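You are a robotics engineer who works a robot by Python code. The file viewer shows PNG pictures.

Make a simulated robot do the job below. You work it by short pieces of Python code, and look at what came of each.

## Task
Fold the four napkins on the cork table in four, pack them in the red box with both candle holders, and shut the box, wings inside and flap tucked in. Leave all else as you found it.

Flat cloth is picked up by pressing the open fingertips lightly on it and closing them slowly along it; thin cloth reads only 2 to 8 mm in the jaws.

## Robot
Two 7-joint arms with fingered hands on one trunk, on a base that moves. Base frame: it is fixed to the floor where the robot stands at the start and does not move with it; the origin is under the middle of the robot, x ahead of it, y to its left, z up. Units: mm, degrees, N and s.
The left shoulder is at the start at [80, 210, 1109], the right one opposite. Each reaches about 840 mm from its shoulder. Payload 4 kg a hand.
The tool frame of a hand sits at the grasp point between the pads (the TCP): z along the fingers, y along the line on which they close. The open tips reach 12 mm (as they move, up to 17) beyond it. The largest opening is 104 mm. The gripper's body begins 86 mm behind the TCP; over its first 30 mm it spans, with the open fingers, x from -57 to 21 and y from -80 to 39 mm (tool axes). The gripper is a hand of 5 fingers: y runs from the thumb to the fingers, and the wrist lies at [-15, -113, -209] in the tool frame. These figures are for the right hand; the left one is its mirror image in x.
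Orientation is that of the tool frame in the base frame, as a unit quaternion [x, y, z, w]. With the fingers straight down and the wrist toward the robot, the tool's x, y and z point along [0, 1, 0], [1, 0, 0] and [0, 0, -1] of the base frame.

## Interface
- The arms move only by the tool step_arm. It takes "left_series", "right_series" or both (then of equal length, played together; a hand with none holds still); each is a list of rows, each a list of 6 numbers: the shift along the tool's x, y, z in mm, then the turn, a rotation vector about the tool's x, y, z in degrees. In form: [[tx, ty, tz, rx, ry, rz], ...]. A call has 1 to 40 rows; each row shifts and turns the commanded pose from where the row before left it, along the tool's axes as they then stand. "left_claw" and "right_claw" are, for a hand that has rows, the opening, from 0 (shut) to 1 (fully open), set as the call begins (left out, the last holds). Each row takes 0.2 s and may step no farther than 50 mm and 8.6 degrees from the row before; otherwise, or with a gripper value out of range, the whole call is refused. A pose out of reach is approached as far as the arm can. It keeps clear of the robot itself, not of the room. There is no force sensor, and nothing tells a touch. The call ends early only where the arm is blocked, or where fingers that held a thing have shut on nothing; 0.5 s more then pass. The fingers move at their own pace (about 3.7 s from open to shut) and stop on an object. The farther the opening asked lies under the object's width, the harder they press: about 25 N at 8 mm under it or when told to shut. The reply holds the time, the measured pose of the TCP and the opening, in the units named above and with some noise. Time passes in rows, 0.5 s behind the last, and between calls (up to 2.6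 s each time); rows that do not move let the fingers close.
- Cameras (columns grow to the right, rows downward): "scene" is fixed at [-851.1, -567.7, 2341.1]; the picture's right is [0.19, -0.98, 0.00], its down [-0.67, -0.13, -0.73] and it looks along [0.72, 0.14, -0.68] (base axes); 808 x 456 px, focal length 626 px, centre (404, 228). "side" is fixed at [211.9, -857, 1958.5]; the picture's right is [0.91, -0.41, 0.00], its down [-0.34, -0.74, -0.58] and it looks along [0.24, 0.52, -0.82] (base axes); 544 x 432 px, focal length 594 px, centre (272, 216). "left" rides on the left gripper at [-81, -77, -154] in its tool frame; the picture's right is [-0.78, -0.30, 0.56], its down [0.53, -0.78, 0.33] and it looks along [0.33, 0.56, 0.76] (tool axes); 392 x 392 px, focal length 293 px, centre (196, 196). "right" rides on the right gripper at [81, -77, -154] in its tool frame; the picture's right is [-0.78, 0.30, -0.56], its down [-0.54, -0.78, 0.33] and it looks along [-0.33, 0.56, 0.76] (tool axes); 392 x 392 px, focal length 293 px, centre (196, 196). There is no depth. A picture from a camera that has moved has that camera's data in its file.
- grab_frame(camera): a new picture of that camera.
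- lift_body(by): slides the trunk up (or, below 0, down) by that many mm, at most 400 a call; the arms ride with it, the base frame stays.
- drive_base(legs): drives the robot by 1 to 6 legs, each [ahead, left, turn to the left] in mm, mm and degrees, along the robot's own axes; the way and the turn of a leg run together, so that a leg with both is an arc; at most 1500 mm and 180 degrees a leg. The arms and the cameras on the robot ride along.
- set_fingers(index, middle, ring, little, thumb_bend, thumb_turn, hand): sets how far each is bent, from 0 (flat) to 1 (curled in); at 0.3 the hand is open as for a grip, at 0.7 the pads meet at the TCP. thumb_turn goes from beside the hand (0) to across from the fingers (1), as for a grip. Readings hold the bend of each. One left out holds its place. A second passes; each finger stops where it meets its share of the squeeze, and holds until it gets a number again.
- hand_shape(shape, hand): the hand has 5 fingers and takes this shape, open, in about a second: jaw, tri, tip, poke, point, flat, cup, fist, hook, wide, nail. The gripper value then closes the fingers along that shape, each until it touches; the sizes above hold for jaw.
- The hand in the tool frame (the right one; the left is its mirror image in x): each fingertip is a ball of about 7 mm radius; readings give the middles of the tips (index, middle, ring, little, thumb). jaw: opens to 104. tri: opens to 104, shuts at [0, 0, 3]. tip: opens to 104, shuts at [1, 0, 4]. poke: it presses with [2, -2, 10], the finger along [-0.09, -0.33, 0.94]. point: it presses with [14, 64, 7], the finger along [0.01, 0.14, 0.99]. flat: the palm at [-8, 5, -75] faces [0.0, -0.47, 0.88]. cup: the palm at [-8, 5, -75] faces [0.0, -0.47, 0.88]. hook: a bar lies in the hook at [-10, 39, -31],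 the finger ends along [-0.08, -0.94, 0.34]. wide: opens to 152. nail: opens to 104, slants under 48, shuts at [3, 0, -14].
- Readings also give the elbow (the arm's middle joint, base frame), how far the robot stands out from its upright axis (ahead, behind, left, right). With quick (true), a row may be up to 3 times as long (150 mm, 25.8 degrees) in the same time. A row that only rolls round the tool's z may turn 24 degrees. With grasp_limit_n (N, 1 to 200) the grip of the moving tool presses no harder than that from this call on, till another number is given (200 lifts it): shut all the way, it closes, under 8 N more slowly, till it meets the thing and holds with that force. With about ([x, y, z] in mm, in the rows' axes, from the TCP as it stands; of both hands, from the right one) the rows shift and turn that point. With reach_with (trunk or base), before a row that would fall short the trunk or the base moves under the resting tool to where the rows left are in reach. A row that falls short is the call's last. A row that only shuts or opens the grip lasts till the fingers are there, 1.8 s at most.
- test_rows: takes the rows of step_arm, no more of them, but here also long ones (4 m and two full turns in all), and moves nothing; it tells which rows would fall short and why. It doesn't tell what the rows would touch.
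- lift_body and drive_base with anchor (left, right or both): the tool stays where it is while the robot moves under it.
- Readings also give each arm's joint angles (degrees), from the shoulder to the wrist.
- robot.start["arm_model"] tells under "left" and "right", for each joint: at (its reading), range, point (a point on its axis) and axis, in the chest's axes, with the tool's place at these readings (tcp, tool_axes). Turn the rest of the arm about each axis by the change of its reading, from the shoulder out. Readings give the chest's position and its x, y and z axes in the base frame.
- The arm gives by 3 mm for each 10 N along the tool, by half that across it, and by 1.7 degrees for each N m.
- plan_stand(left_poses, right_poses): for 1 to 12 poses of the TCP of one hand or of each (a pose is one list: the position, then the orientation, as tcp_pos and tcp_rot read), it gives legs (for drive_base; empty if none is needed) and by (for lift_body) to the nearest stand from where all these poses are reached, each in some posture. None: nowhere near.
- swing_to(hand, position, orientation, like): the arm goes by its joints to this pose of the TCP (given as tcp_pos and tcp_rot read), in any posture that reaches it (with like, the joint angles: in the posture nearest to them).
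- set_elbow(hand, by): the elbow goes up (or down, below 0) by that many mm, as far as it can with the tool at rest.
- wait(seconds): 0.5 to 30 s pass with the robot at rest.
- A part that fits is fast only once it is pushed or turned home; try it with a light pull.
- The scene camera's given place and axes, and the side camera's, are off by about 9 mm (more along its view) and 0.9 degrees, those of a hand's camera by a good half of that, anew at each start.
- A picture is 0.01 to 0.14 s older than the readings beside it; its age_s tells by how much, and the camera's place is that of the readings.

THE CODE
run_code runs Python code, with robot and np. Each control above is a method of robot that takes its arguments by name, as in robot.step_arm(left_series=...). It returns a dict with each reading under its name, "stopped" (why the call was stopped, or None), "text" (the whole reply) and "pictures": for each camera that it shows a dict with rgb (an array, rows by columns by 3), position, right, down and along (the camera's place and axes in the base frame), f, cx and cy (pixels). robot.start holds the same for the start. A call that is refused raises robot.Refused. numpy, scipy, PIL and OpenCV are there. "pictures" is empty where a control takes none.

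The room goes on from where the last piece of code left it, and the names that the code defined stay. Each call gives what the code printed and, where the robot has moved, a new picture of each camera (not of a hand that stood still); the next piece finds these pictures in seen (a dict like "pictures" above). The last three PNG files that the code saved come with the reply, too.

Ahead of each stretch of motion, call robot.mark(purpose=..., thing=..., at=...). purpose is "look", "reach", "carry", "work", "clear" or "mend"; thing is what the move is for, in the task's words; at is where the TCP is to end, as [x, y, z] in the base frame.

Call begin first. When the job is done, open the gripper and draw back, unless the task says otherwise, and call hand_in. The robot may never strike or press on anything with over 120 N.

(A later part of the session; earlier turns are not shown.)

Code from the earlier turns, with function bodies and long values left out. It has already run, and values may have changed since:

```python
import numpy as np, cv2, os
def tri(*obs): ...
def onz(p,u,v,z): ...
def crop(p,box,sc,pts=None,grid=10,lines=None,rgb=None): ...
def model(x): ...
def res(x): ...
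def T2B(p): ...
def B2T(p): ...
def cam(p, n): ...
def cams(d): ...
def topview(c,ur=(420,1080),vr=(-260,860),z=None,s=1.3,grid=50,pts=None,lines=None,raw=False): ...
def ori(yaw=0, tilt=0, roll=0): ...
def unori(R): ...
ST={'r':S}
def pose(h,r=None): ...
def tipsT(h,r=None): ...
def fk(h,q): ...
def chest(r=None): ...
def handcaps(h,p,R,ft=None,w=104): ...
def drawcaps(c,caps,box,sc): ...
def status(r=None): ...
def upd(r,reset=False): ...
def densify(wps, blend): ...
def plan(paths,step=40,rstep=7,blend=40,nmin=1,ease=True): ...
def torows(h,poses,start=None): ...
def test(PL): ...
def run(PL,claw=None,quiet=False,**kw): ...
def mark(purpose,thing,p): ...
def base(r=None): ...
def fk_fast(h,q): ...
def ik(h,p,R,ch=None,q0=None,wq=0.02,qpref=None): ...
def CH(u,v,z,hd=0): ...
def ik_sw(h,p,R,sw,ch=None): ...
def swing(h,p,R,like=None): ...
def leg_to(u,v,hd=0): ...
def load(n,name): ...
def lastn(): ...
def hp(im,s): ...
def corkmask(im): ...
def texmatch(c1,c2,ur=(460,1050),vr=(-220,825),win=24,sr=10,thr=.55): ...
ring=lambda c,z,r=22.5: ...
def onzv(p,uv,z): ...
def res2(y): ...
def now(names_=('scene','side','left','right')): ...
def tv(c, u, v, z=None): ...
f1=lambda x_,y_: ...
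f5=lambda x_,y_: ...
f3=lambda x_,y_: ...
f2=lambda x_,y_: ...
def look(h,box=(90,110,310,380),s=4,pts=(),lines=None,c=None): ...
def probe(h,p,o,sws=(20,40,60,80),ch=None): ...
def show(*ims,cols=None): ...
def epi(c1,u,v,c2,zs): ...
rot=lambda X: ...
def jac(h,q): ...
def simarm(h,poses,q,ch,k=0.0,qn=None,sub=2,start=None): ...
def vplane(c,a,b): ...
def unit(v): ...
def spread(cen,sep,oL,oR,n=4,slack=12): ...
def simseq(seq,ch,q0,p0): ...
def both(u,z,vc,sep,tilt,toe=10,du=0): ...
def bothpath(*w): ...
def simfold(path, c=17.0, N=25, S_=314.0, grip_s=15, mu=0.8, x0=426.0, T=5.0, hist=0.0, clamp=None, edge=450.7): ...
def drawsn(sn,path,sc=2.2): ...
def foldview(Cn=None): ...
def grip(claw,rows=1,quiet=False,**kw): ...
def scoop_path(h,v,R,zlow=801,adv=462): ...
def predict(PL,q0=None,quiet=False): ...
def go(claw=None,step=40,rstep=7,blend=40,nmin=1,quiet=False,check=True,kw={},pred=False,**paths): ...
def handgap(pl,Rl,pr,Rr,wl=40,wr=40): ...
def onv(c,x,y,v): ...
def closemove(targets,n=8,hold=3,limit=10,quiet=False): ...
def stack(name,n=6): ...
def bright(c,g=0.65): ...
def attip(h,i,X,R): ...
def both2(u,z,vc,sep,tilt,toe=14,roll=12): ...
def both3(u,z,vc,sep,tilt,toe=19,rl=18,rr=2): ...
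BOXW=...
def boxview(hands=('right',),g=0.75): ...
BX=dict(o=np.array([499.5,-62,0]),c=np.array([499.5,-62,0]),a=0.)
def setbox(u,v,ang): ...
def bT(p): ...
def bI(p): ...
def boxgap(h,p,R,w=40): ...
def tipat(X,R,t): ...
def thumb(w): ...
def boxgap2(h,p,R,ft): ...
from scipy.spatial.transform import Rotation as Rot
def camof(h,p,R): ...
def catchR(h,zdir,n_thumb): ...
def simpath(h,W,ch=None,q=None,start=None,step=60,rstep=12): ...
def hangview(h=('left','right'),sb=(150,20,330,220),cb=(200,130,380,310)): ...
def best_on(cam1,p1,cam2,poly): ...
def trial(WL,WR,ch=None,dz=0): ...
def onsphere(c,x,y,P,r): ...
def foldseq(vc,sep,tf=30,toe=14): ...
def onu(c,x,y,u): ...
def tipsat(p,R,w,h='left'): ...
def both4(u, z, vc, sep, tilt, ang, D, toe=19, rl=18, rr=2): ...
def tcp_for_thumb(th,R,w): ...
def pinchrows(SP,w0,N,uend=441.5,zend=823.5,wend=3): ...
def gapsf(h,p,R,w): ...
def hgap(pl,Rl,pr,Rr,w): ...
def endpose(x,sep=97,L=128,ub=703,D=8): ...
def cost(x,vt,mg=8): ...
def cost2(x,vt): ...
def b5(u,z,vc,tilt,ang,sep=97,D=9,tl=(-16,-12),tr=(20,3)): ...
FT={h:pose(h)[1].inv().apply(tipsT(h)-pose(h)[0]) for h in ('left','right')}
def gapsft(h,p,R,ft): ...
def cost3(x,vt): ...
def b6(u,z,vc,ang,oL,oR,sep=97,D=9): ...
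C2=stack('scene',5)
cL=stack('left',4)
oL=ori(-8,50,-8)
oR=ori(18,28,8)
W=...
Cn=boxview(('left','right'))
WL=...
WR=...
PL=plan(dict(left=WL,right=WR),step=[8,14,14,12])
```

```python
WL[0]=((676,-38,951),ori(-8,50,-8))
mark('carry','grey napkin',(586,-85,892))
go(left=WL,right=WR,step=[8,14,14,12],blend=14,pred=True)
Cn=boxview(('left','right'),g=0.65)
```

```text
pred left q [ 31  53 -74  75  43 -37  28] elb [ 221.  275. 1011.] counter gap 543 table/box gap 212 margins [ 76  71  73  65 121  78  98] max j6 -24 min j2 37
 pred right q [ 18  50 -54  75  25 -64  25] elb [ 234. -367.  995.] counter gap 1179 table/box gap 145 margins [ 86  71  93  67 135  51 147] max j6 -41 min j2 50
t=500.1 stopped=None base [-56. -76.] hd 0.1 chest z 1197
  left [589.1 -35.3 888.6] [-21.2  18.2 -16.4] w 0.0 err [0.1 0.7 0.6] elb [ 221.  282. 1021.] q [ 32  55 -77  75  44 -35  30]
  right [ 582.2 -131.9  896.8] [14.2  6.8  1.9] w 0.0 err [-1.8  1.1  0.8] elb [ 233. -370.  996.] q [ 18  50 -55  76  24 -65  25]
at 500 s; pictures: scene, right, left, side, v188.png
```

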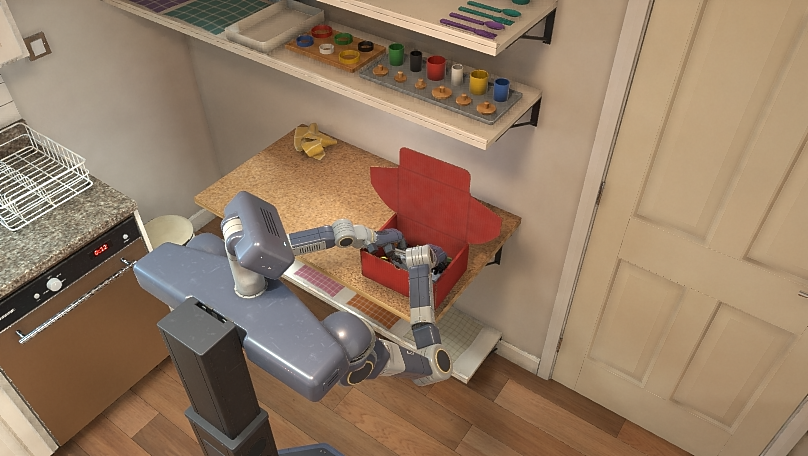

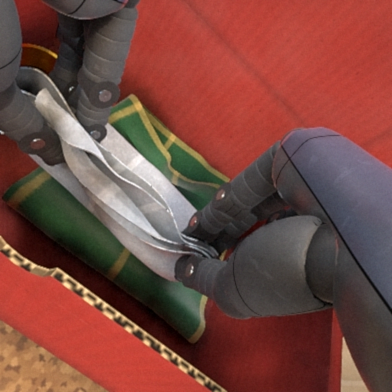

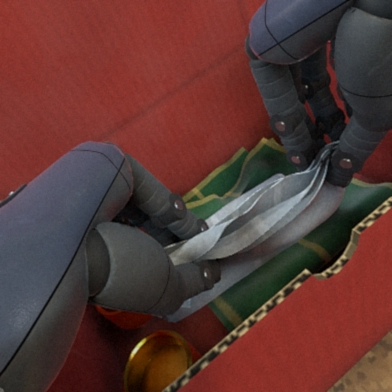

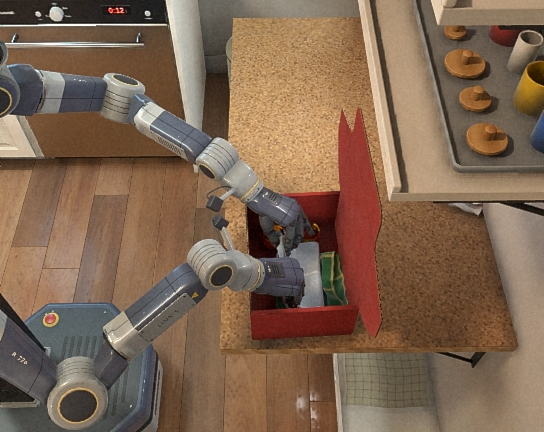

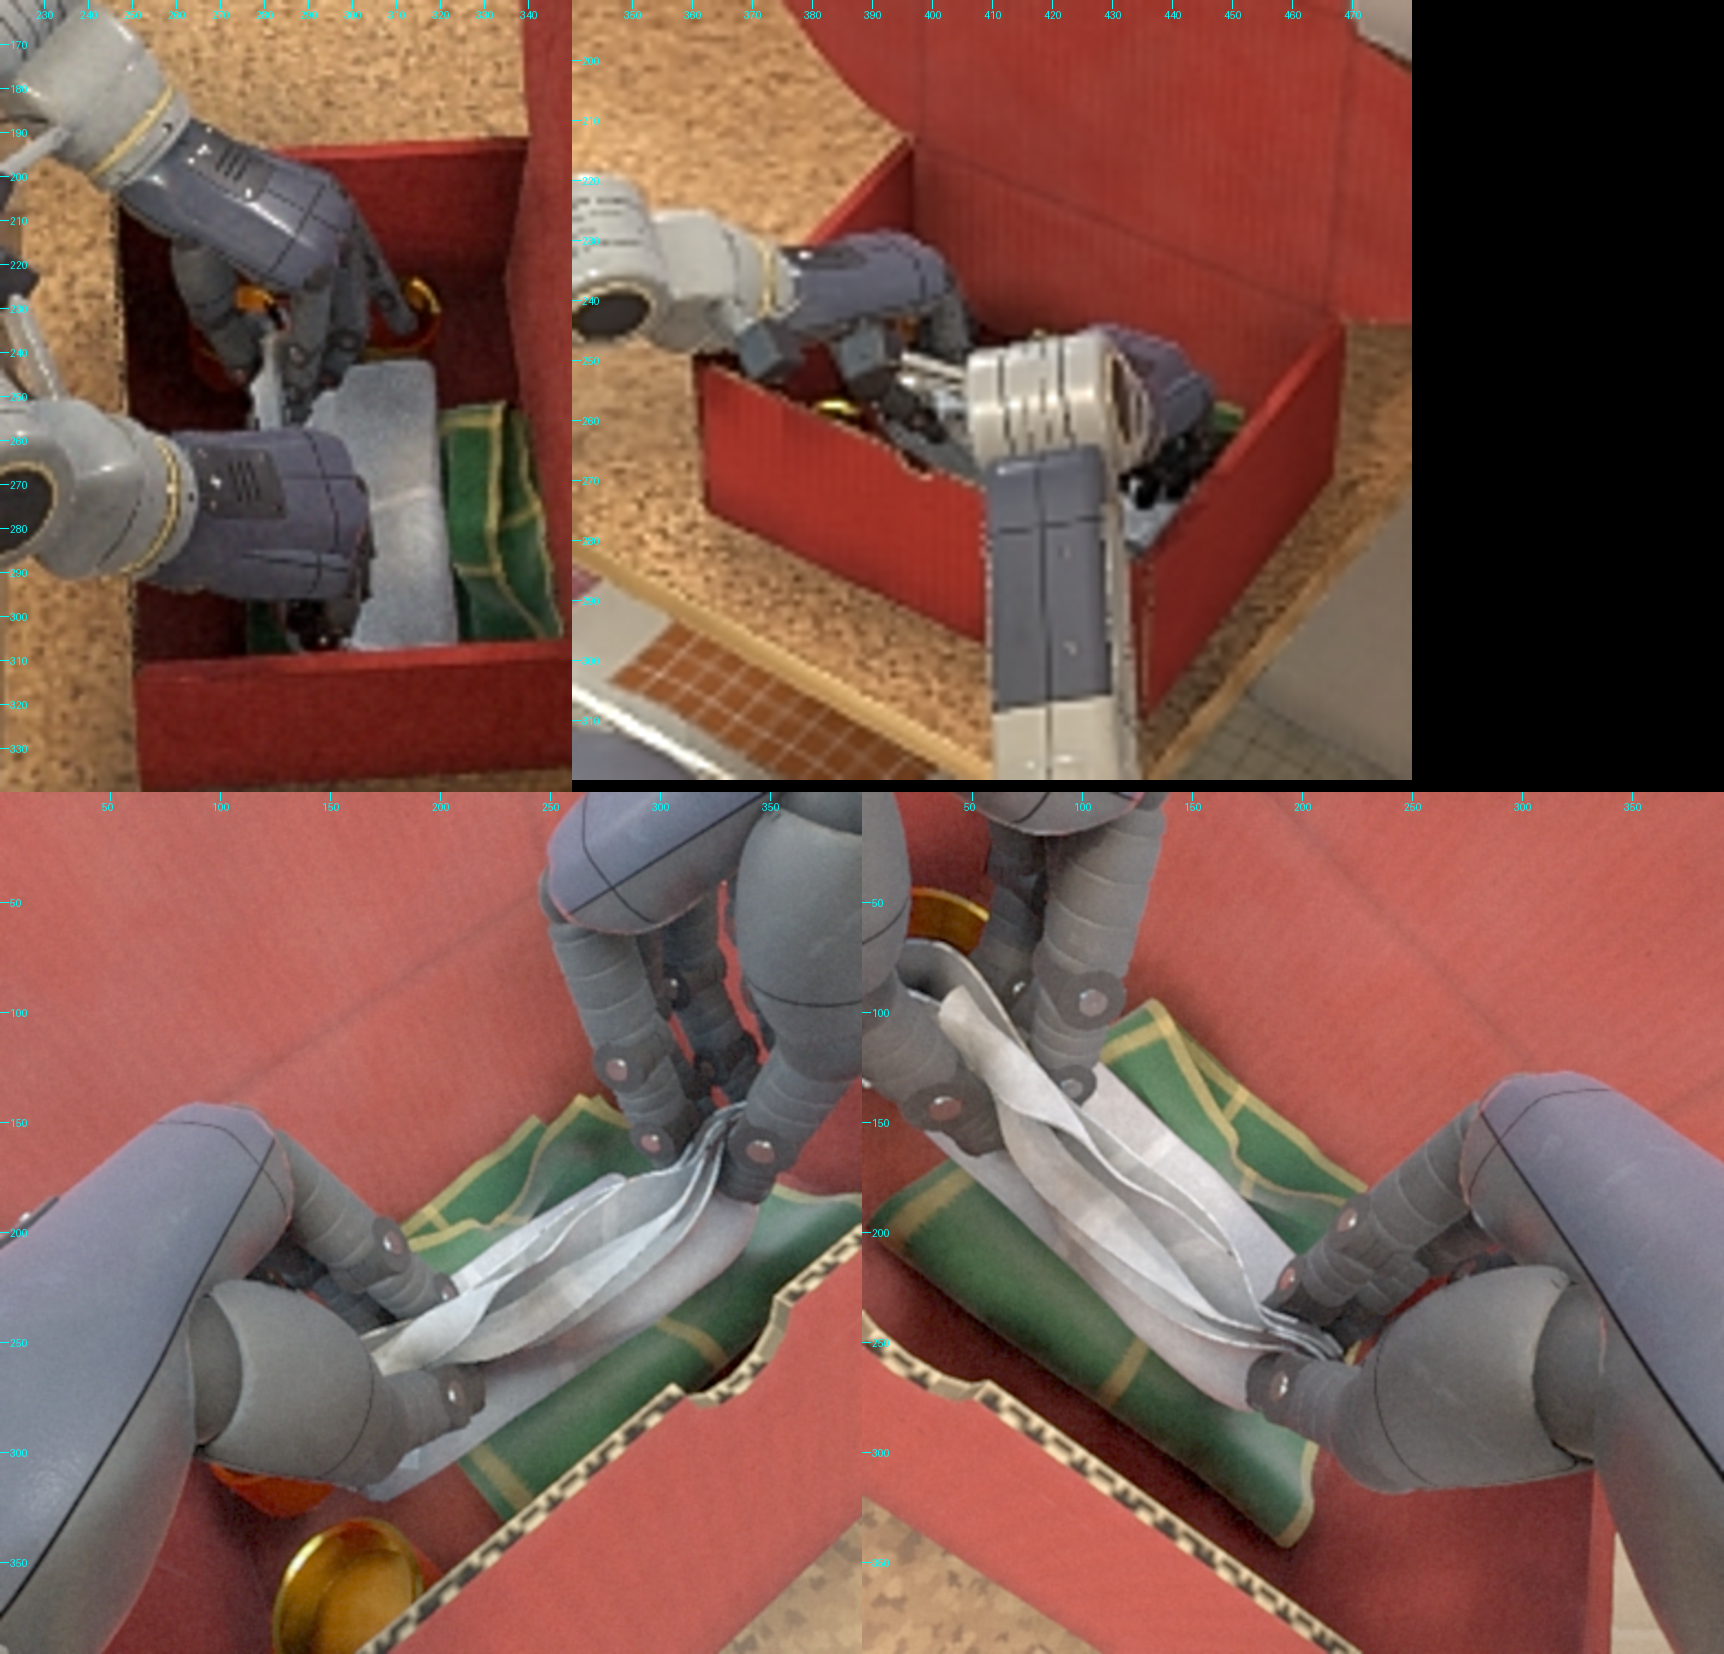

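```python
S=stack('side',5)
for p in [(318.5,242.5),(321,272),(323.5,303)]: print(onz(S,*p,838).round(0))
FT2=FT['left'].copy();FT2[3]=(43,20,-12)
for oL in [(-8,50,-8),(-14,50,-8),(-18,50,-4),(-16,52,0)]:
    a=(np.array((688,-38,952.)),ori(*oL));b=(np.array((678,-134,970.)),ori(18,32,8))
    print(oL,gapsft('left',*a,FT2),gapsft('right',*b,FT['right']),round(hgap(*a,*b,0)))
show(crop(bright(S,.7),(265,225,355,315),10))
```

```text
[662.  12. 838.]
[664. -63. 838.]
[ 664. -137.  838.]
(-8, 50, -8) {'front': 21, 'left': 32, 'right': 109, 'back': 9, 'lid': 4, 'floor': 108} {'front': 90, 'left': 188, 'right': 31, 'back': 31, 'lid': 12, 'floor': 129} 37
(-14, 50, -8) {'front': 21, 'left': 22, 'right': 127, 'back': 8, 'lid': -1, 'floor': 108} {'front': 90, 'left': 188, 'right': 31, 'back': 31, 'lid': 12, 'floor': 129} 46
(-18, 50, -4) {'front': 21, 'left': 21, 'right': 134, 'back': 8, 'lid': -3, 'floor': 108} {'front': 90, 'left': 188, 'right': 31, 'back': 31, 'lid': 12, 'floor': 129} 57
(-16, 52, 0) {'front': 17, 'left': 19, 'right': 121, 'back': 8, 'lid': -1, 'floor': 108} {'front': 90, 'left': 188, 'right': 31, 'back': 31, 'lid': 12, 'floor': 129} 62
at 503 s; pictures: v189.png
```

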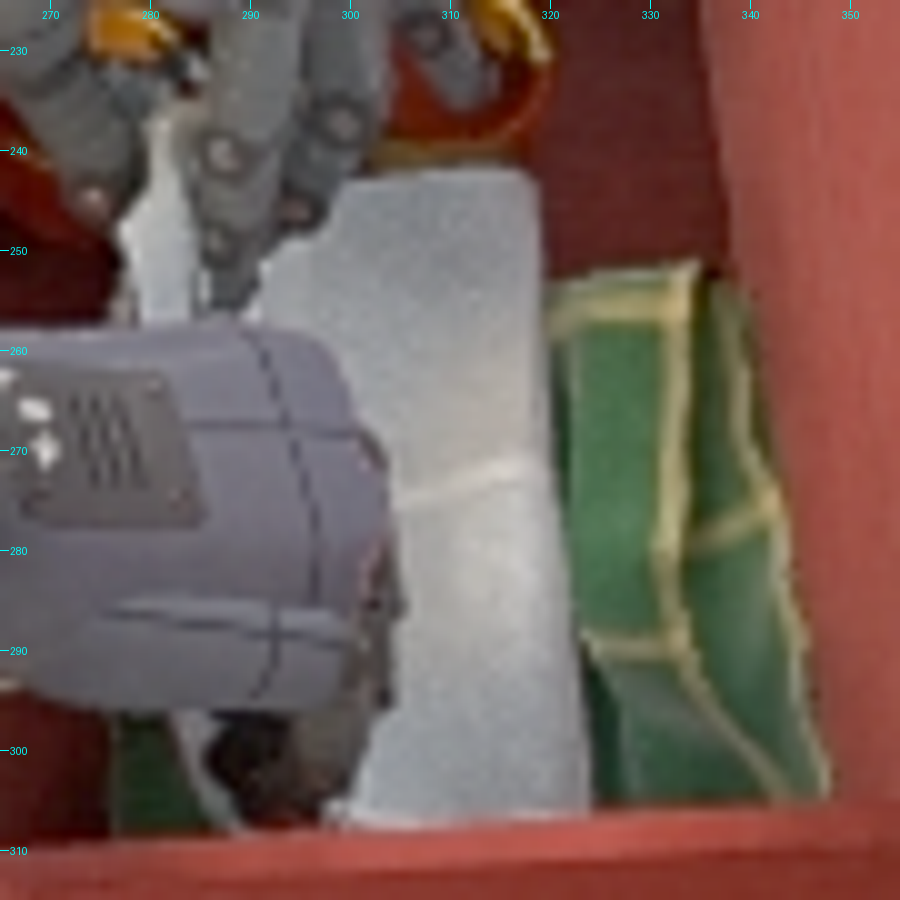

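```python
C=stack('scene',6)
show(crop(C,(360,135,510,260),11,grid=10))
for p in [(402,148.5),(467,169),(470.5,194.5),(400,168),(370.5,167),(500,222),(469,244),(396,213)]:
    print(p,bI(onu(C,*p,718)).round(0))
```

```text
(402, 148.5) [ 714.   56. 1205.]
(467, 169) [ 703. -174. 1227.]
(470.5, 194.5) [ 702. -192. 1140.]
(400, 168) [ 714.   64. 1126.]
(370.5, 167) [ 720.  184. 1078.]
(500, 222) [ 697. -297. 1085.]
(469, 244) [ 702. -202.  941.]
(396, 213) [715.  83. 927.]
at 506 s; pictures: v190.png
```

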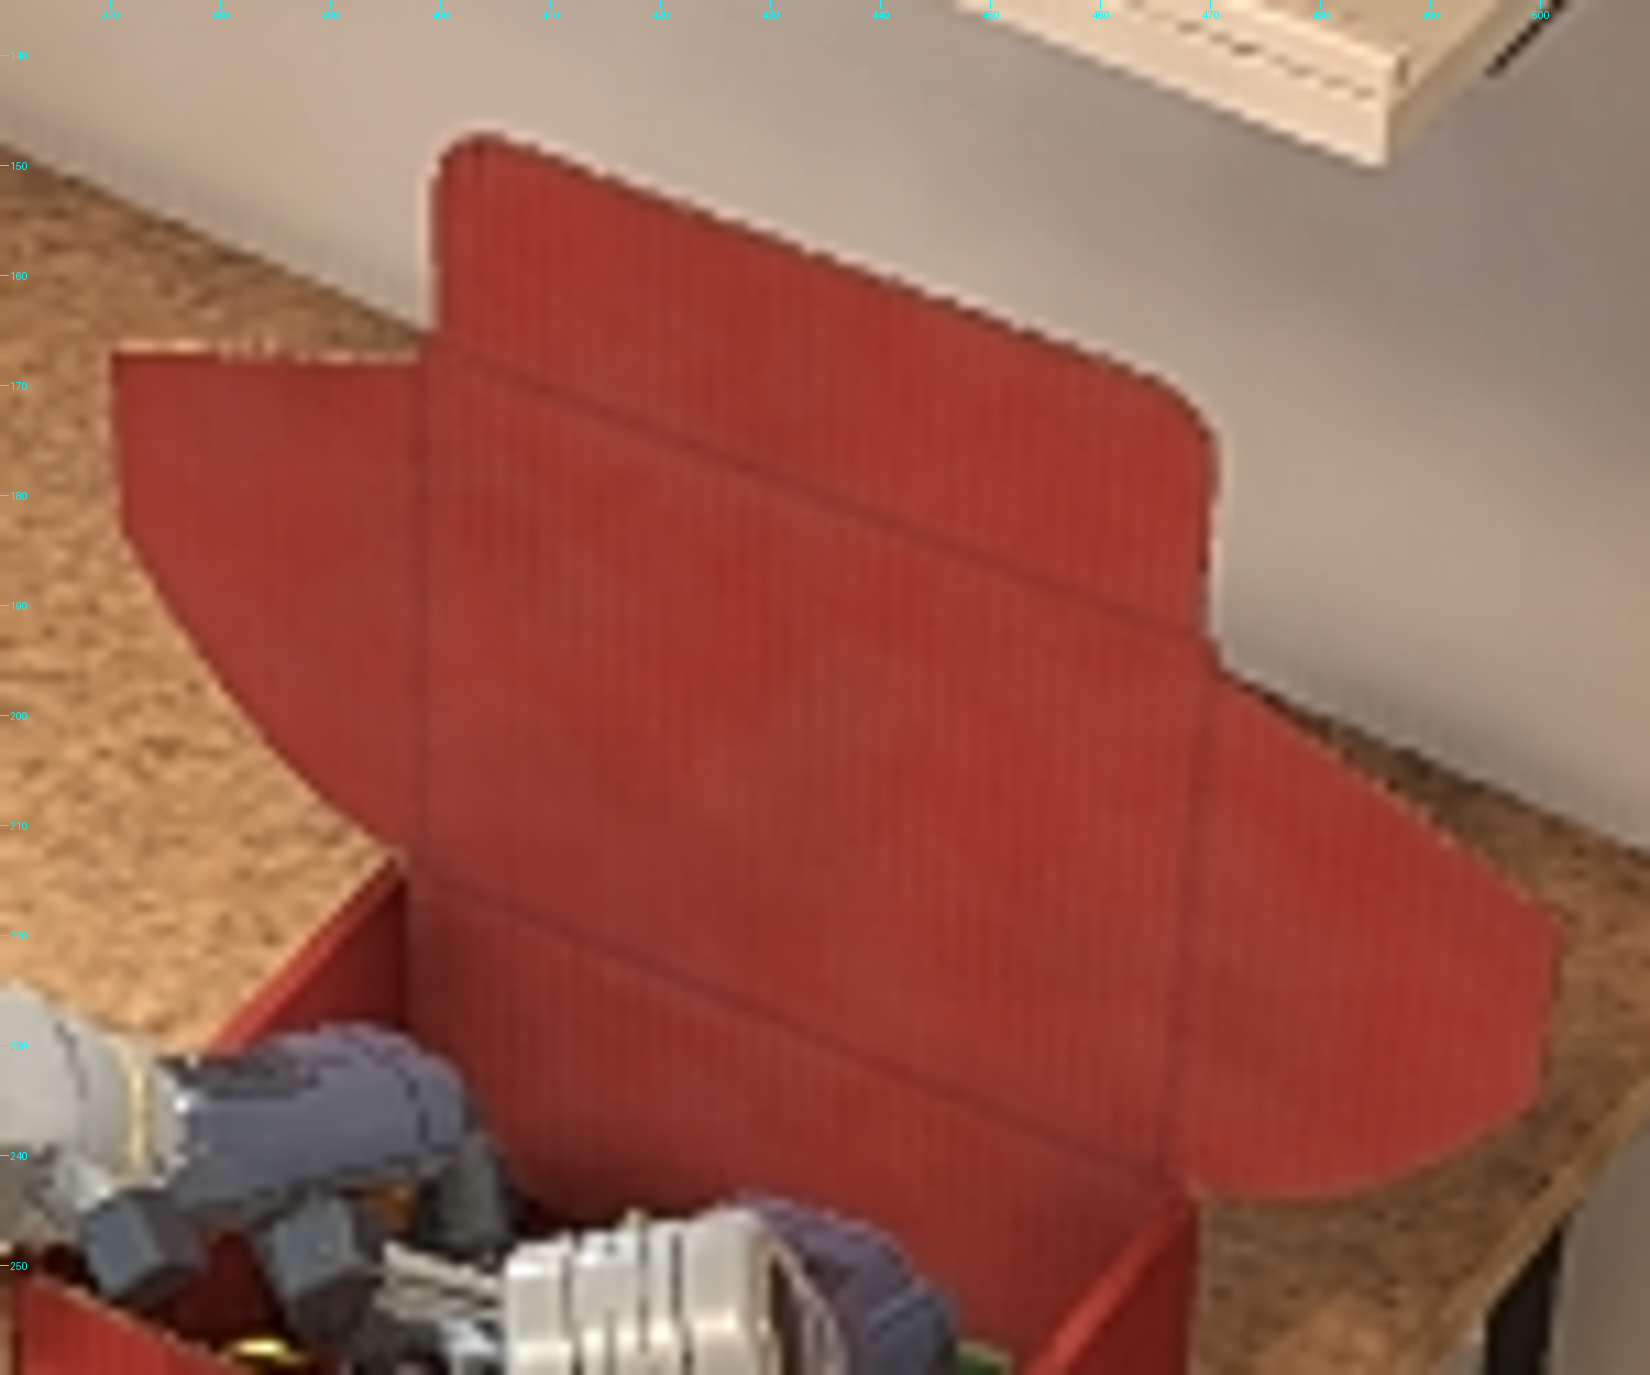

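```python
mark('mend','grey napkin',pose('left')[0])
upd(robot.set_fingers(little=0.6,hand='left'));status()
p,R=pose('left');FT['left']=R.inv().apply(tipsT('left')-p);print(FT['left'].round(0).tolist(),ST['r']['left_bend'])
Cn=boxview(('left','right'),g=0.65)
```

```text
t=507.0 stopped=None base [-56. -76.] hd 0.1 chest z 1197
  left [589.3 -35.1 888.6] [-21.1  18.1 -16.4] w 1.5 err [0.3 0.9 0.6] elb [ 221.  282. 1021.] q [ 32  55 -77  75  44 -35  30]
  right [ 582.5 -131.9  897. ] [14.2  6.8  1.9] w 0.0 err [-1.5  1.1  1. ] elb [ 233. -370.  996.] q [ 18  50 -55  76  24 -65  25]
[[-7.0, 1.0, 4.0], [11.0, 1.0, 5.0], [27.0, -0.0, -0.0], [47.0, 38.0, -10.0], [-0.0, -13.0, 5.0]] [0.7, 0.71, 0.72, 0.47, 0.69, 1.0]
at 507 s; pictures: scene, side, v191.png
```

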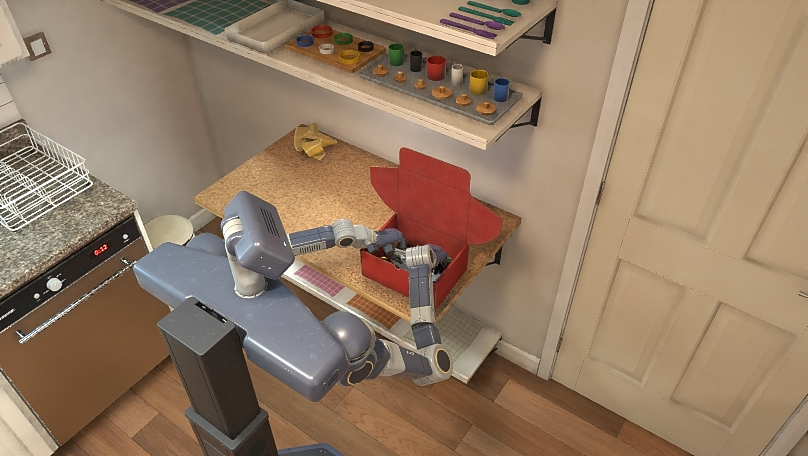

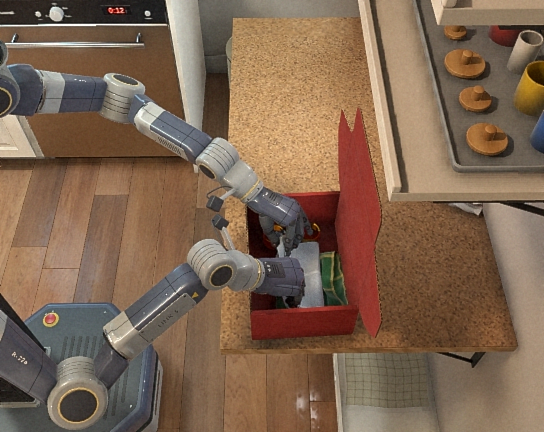

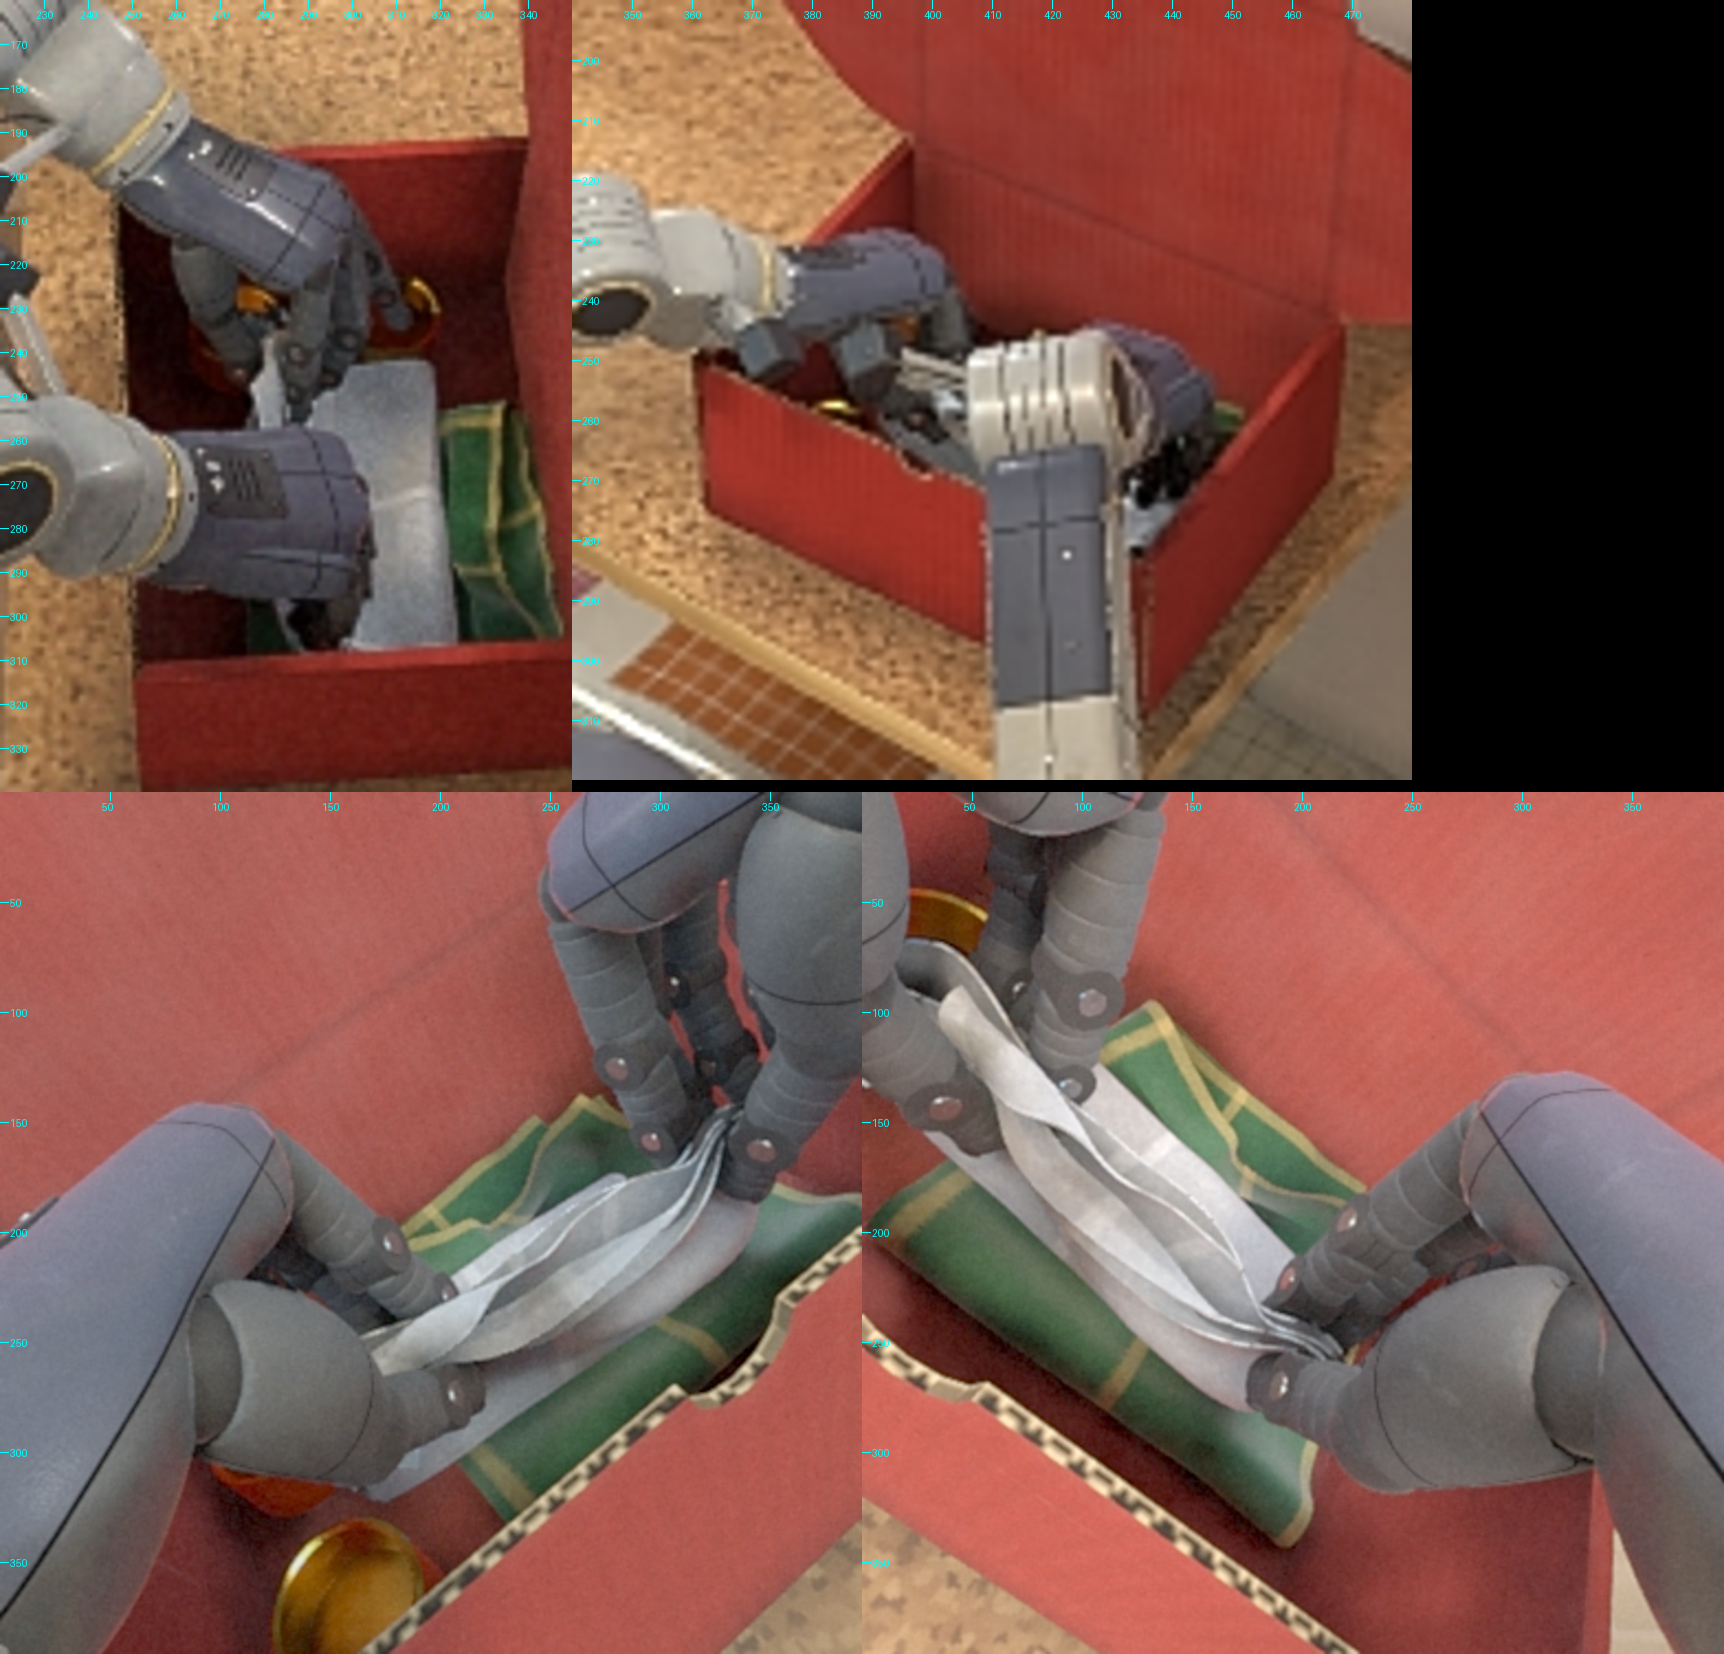

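```python
def gapsraw(h,p,R,ft):
    caps=handcaps(h,bI(p),Rot.from_euler('z',-BX['a'],degrees=True)*R,ft=ft)
    A=np.array([c[0] for c in caps]);B=np.array([c[1] for c in caps]);r=np.array([c[2] for c in caps])
    t=np.linspace(0,1,8)[None,:,None];X=A[:,None]+(B-A)[:,None]*t;out={}
    for k,(lo,hi) in BOXW.items():
        g=np.linalg.norm(np.maximum(0,np.maximum(np.array(lo)-X,X-np.array(hi))),axis=-1).min(1)-r;out[k]=(g.min(),g.argmin())
    return out
for t in (50,55,58,62):
  for y,rl in ((-8,-8),(-4,0),(-4,-15),(-12,8),(0,8),(-12,-20)):
    R=ori(y,t,rl);g=gapsraw('left',np.array((680,-38,949.)),R,FT['left']);u=680+g['lid'][0]-1
    g=gapsraw('left',np.array((u,-38,949.)),R,FT['left'])
    print(t,y,rl,'u %.0f'%u,'front %.0f(%d) left %.0f(%d)'%(*g['front'],*g['left']),'reach %.0f'%(u+48*R.apply([0,0,1])[0]-45),'hg %.0f'%hgap((u,-38,949),R,(674,-134,969),ori(18,32,8),0))
```

```text
50 -8 -8 u 677 front 17(15) left 37(16) reach 668 hg 40
50 -4 0 u 681 front 20(15) left 50(16) reach 672 hg 46
50 -4 -15 u 680 front 15(15) left 39(16) reach 671 hg 28
50 -12 8 u 676 front 22(15) left 40(16) reach 668 hg 59
50 0 8 u 684 front 21(17) left 66(16) reach 676 hg 53
50 -12 -20 u 672 front 12(15) left 21(15) reach 661 hg 41
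55 -8 -8 u 680 front 2(15) left 26(16) reach 673 hg 54
55 -4 0 u 684 front 4(15) left 39(16) reach 678 hg 61
55 -4 -15 u 683 front -0(15) left 32(16) reach 677 hg 42
55 -12 8 u 679 front 6(15) left 25(16) reach 673 hg 60
55 0 8 u 687 front 5(17) left 54(16) reach 682 hg 54
55 -12 -20 u 675 front -3(15) left 12(15) reach 667 hg 50
58 -8 -8 u 682 front -7(15) left 21(16) reach 677 hg 62
58 -4 0 u 686 front -5(15) left 33(16) reach 681 hg 64
58 -4 -15 u 685 front -10(15) left 30(16) reach 680 hg 50
58 -12 8 u 681 front -3(15) left 17(16) reach 677 hg 60
58 0 8 u 689 front -4(17) left 48(16) reach 685 hg 55
58 -12 -20 u 677 front -11(15) left 8(15) reach 670 hg 56
62 -8 -8 u 684 front -20(15) left 18(16) reach 681 hg 67
62 -4 0 u 688 front -18(15) left 28(16) reach 686 hg 64
62 -4 -15 u 687 front -22(15) left 29(16) reach 684 hg 62
62 -12 8 u 684 front -16(15) left 8(16) reach 681 hg 61
62 0 8 u 692 front -17(17) left 41(16) reach 689 hg 57
62 -12 -20 u 680 front -23(15) left 7(15) reach 674 hg 64
at 507 s; pictures: none, as the robot has not moved
```

```python
WL=[((614,-37,924),ori(-17,28,-13)),((655,-38,962),ori(-8,45,-5)),((682,-38,964),ori(-3,53,2))]
WR=[((609,-133,939),ori(16,15,3)),((646,-134,982),ori(18,26,6)),((666,-133,984),ori(18,30,8))]
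PL=plan(dict(left=WL,right=WR),step=[14,18,14],blend=14)
print([min(min(gapsft(h,p,R,FT[h]).values()) for p,R in PL[h]) for h in PL],min(hgap(*a,*b,0) for a,b in zip(PL['left'],PL['right'])))
mark('mend','grey napkin',(674,-85,974))
go(left=WL,right=WR,step=[14,18,14],blend=14,pred=True)
Cn=boxview(('left','right'),g=0.65)
```

```text
[2, 12] 15.046181523021339
 pred left q [  6  41 -49  64 -55 -34  81] elb [213. 173. 963.] counter gap 540 table/box gap 204 margins [ 76  69  71  62 109  79  91] max j6 -33 min j2 41
 pred right q [ 19  53 -49  70  28 -40  19] elb [ 240. -373. 1005.] counter gap 1180 table/box gap 148 margins [ 87  71  93  68 136  52 147] max j6 -40 min j2 50
t=509.8 stopped=None base [-56. -76.] hd 0.1 chest z 1197
  left [681.8 -38.3 965.4] [-3.1 53.1  1.9] w 1.1 err [-0.2 -0.3  1.4] elb [210. 172. 962.] q [  7  41 -48  65 -54 -33  80]
  right [ 665.4 -131.7  984.8] [18.  29.9  8.1] w 0.0 err [-0.6  1.3  0.8] elb [ 239. -374. 1005.] q [ 19  53 -49  71  28 -41  20]
at 510 s; pictures: scene, right, left, side, v192.png
```

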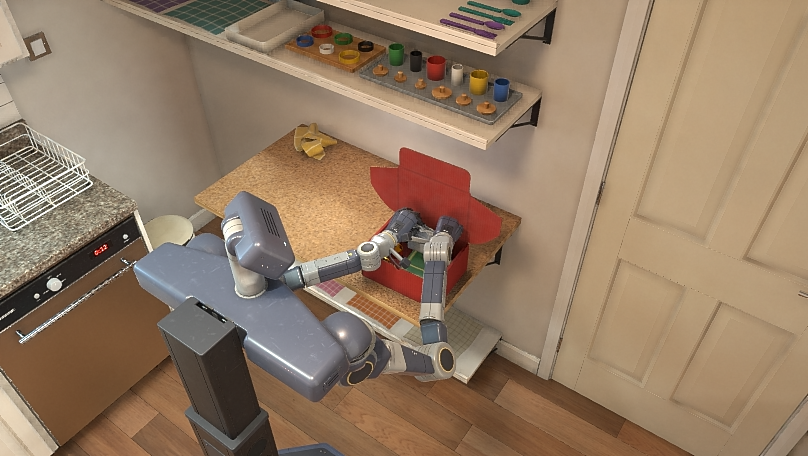

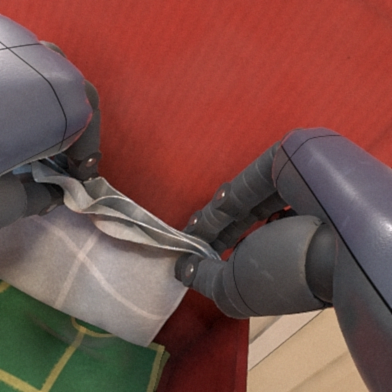

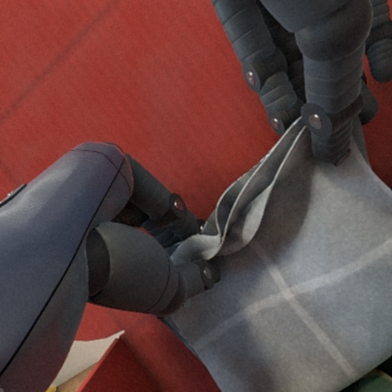

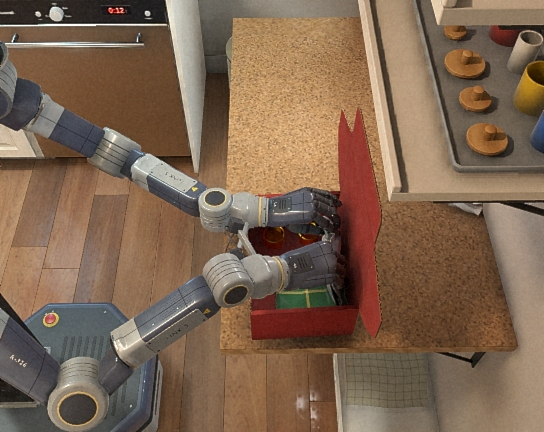

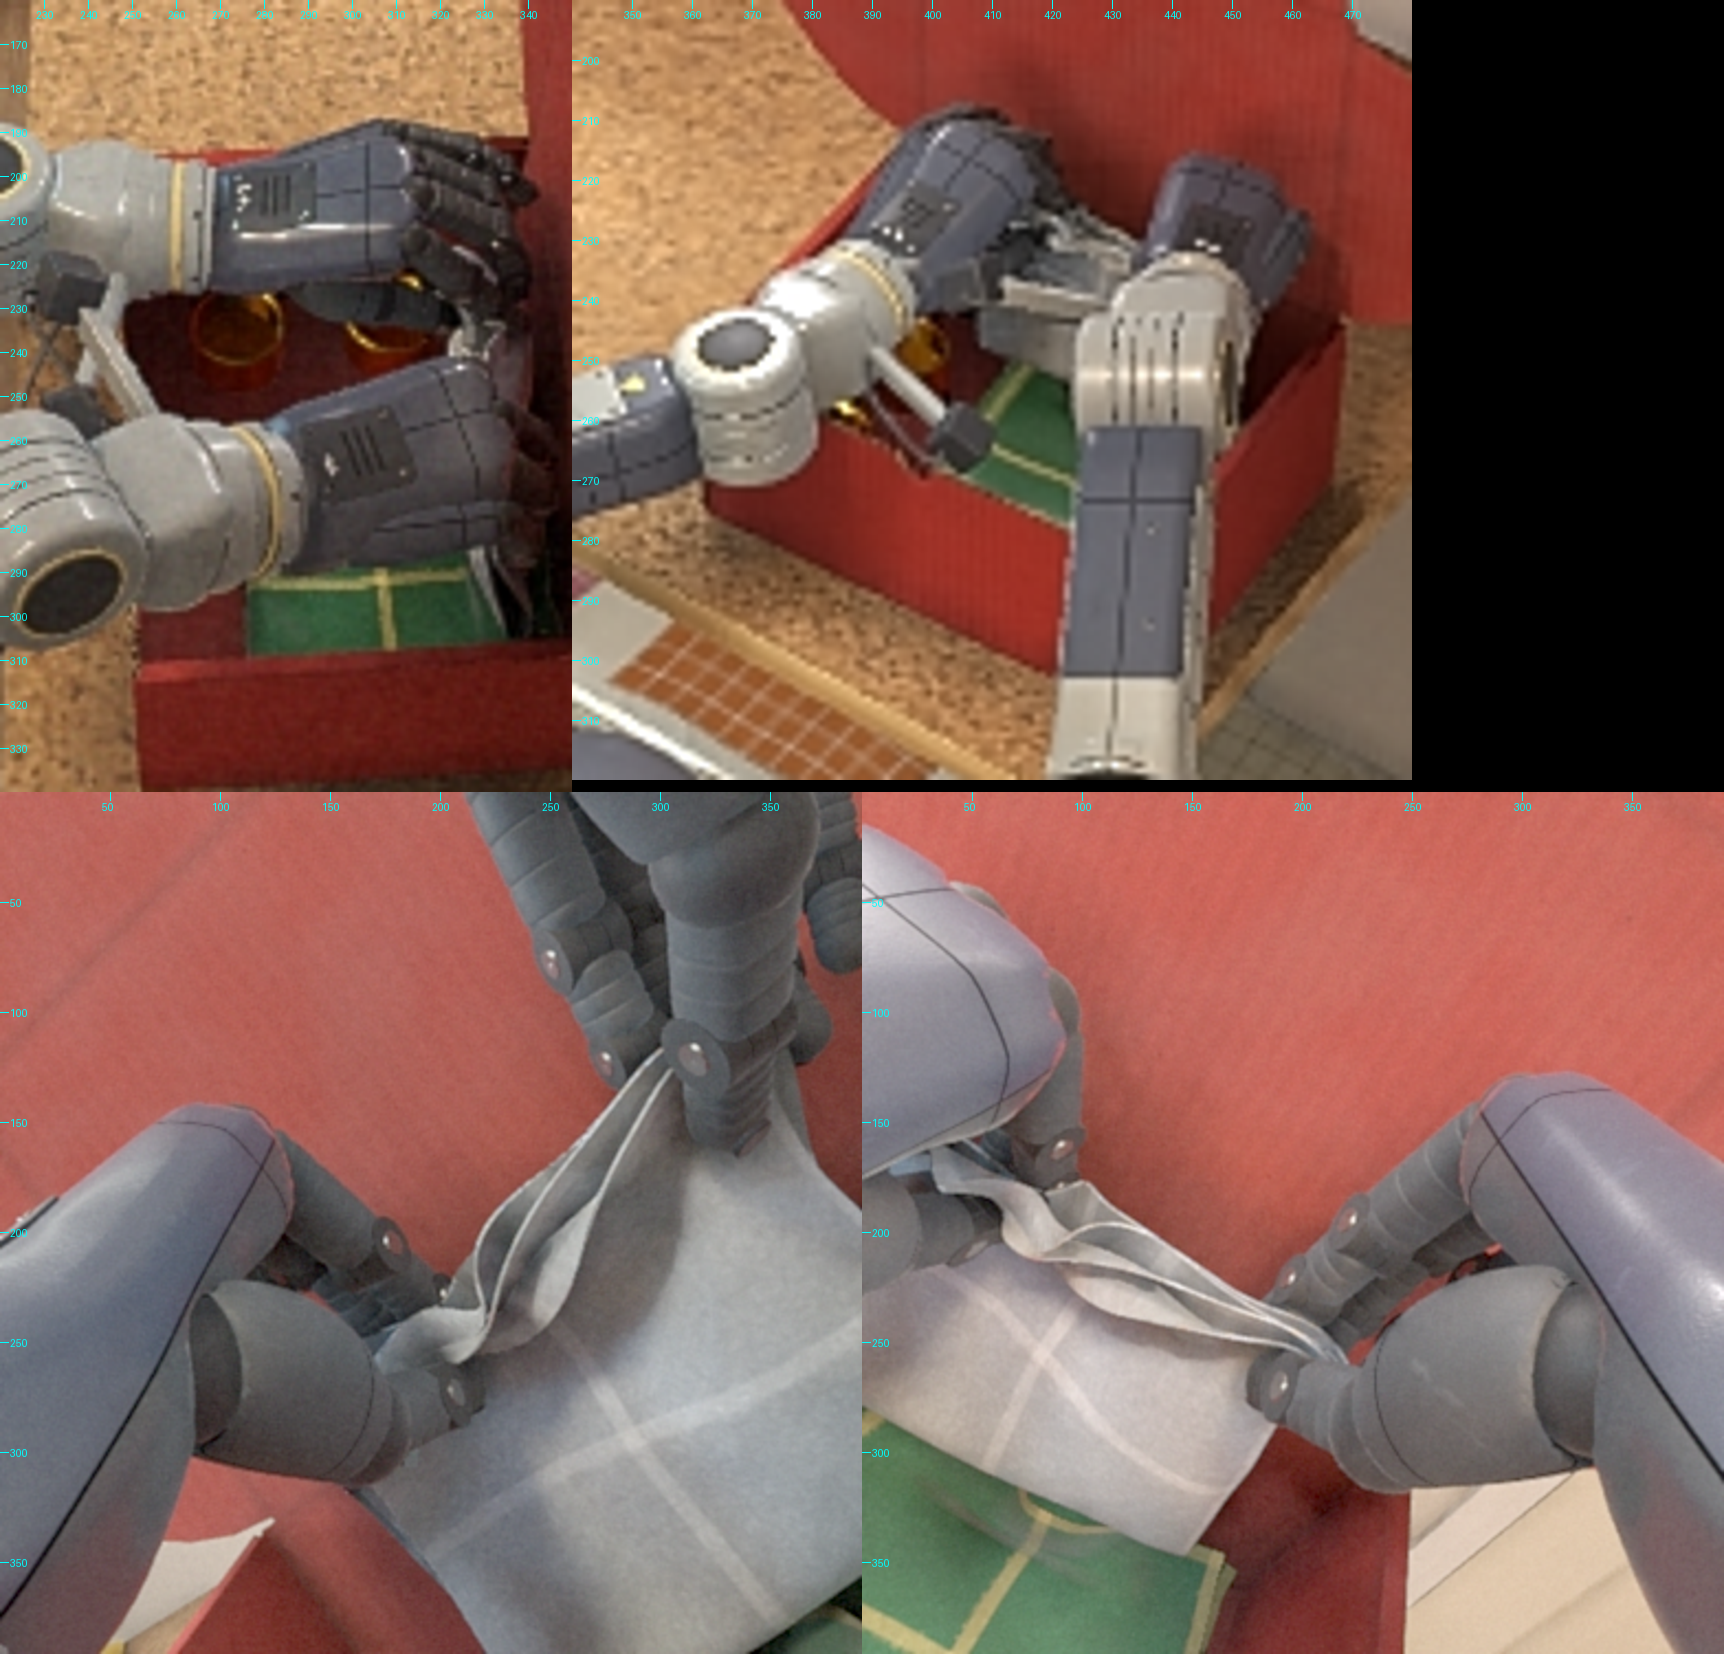

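```python
p,R=pose('left');FT['left']=R.inv().apply(tipsT('left')-p);print(FT['left'].round(0).tolist(),ST['r']['left_bend'],gapsft('left',p,R,FT['left']))
S=stack('side',5);C=stack('scene',5)
print('BR',tri((Cn['right'],148,346),(S,337.5,305)))
print('mid',tri((Cn['left'],355,378),(Cn['right'],56,304)))
for z in (845,855,865): print(z,onz(C,407.5,247,z).round(0),onz(Cn['right'],148,346,z).round(0),onz(Cn['right'],56,304,z).round(0),onz(Cn['right'],0,279,z).round(0))
show(crop(bright(S,.6),(300,215,360,315),9),crop(bright(C,.7),(385,215,445,275),15))
```

```text
[[-7.0, 1.0, 4.0], [11.0, 2.0, 5.0], [27.0, -0.0, -0.0], [44.0, 27.0, -11.0], [-1.0, -11.0, 4.0]] [0.7, 0.71, 0.72, 0.56, 0.69, 1.0] {'front': 27, 'left': 57, 'right': 84, 'back': 25, 'lid': 10, 'floor': 123}
BR (array([ 690.4, -152.6,  860.3]), [0.3, 0.3])
mid (array([684.1, -69.3, 846.9]), [1.8, 1.8])
845 [674.   7. 845.] [ 702. -155.  845.] [685. -67. 845.] [675. -19. 845.]
855 [666.   1. 855.] [ 695. -153.  855.] [678. -69. 855.] [669. -23. 855.]
865 [658.  -5. 865.] [ 687. -152.  865.] [672. -71. 865.] [662. -27. 865.]
at 510 s; pictures: v193.png
```

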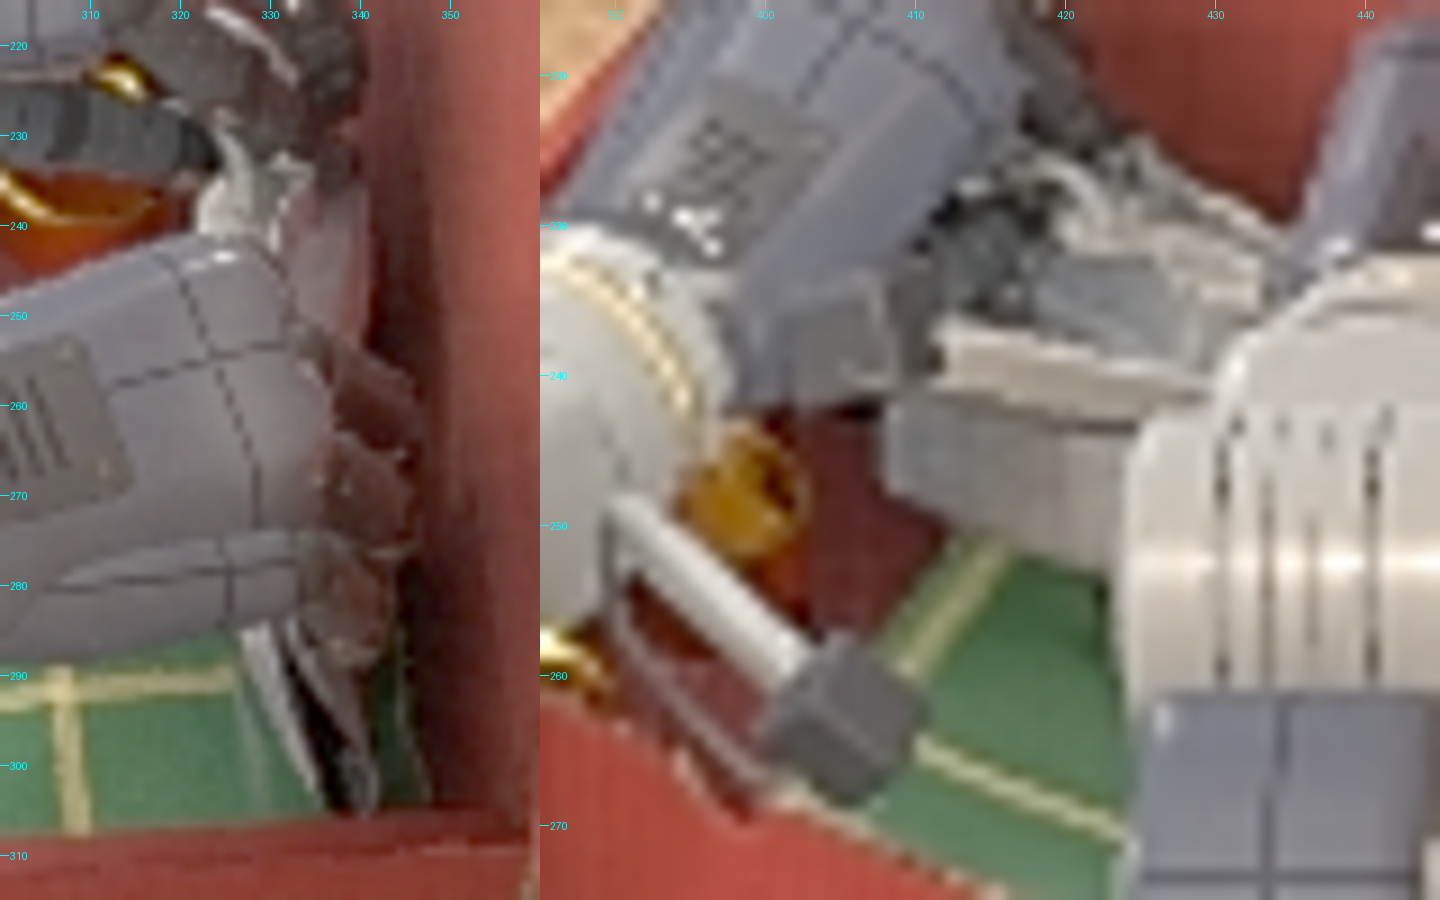

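```python
WL=[((690,-37,966),ori(-4,52,1)),((690,-37,949),ori(-5,50,-1)),((664,-37,941),ori(-12,33,-9)),((638,-37,924),ori(-17,22,-13)),((612,-37,902),ori(-20,19,-15)),((592,-36,886),ori(-21,18,-16))]
WR=[((674,-132,986),ori(18,30,8)),((674,-132,967),ori(18,29,8)),((656,-132,957),ori(17,19,6)),((632,-133,936),ori(16,11,3)),((608,-133,912),ori(15,8,2)),((587,-133,893),ori(14,7,2))]
PL=plan(dict(left=WL,right=WR),step=[8,8,12,14,14,12],blend=8)
for a,b in list(zip(PL['left'],PL['right']))[::2]: print(a[0].round(0),min(gapsft('left',*a,FT['left']).items(),key=lambda x:x[1]),min(gapsft('right',*b,FT['right']).items(),key=lambda x:x[1]),round(hgap(*a,*b,0)),round(np.linalg.norm(a[0]-b[0])))
predict(PL,quiet=False)
```

```text
[685. -38. 965.] ('lid', 6) ('lid', 19) 60 98
[690. -37. 955.] ('lid', 0) ('lid', 14) 53 98
[679. -37. 946.] ('lid', 4) ('lid', 19) 36 97
[662. -37. 939.] ('lid', 13) ('right', 22) 19 97
[640. -37. 925.] ('back', 26) ('right', 12) 11 97
[619. -37. 908.] ('left', 34) ('right', 12) 13 97
[601. -36. 893.] ('left', 23) ('right', 13) 14 97
[592. -36. 886.] ('left', 17) ('right', 11) 14 97
 pred left q [ 30  52 -71  74  43 -38  26] elb [ 220.  269. 1005.] counter gap 548 table/box gap 202 margins [ 77  68  76  60 111  77  92] max j6 -30 min j2 42
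 pred right q [ 19  51 -56  74  25 -63  26] elb [ 236. -370.  999.] counter gap 1180 table/box gap 136 margins [ 88  66  91  64 132  52 146] max j6 -38 min j2 51
at 510 s; pictures: none, as the robot has not moved
```

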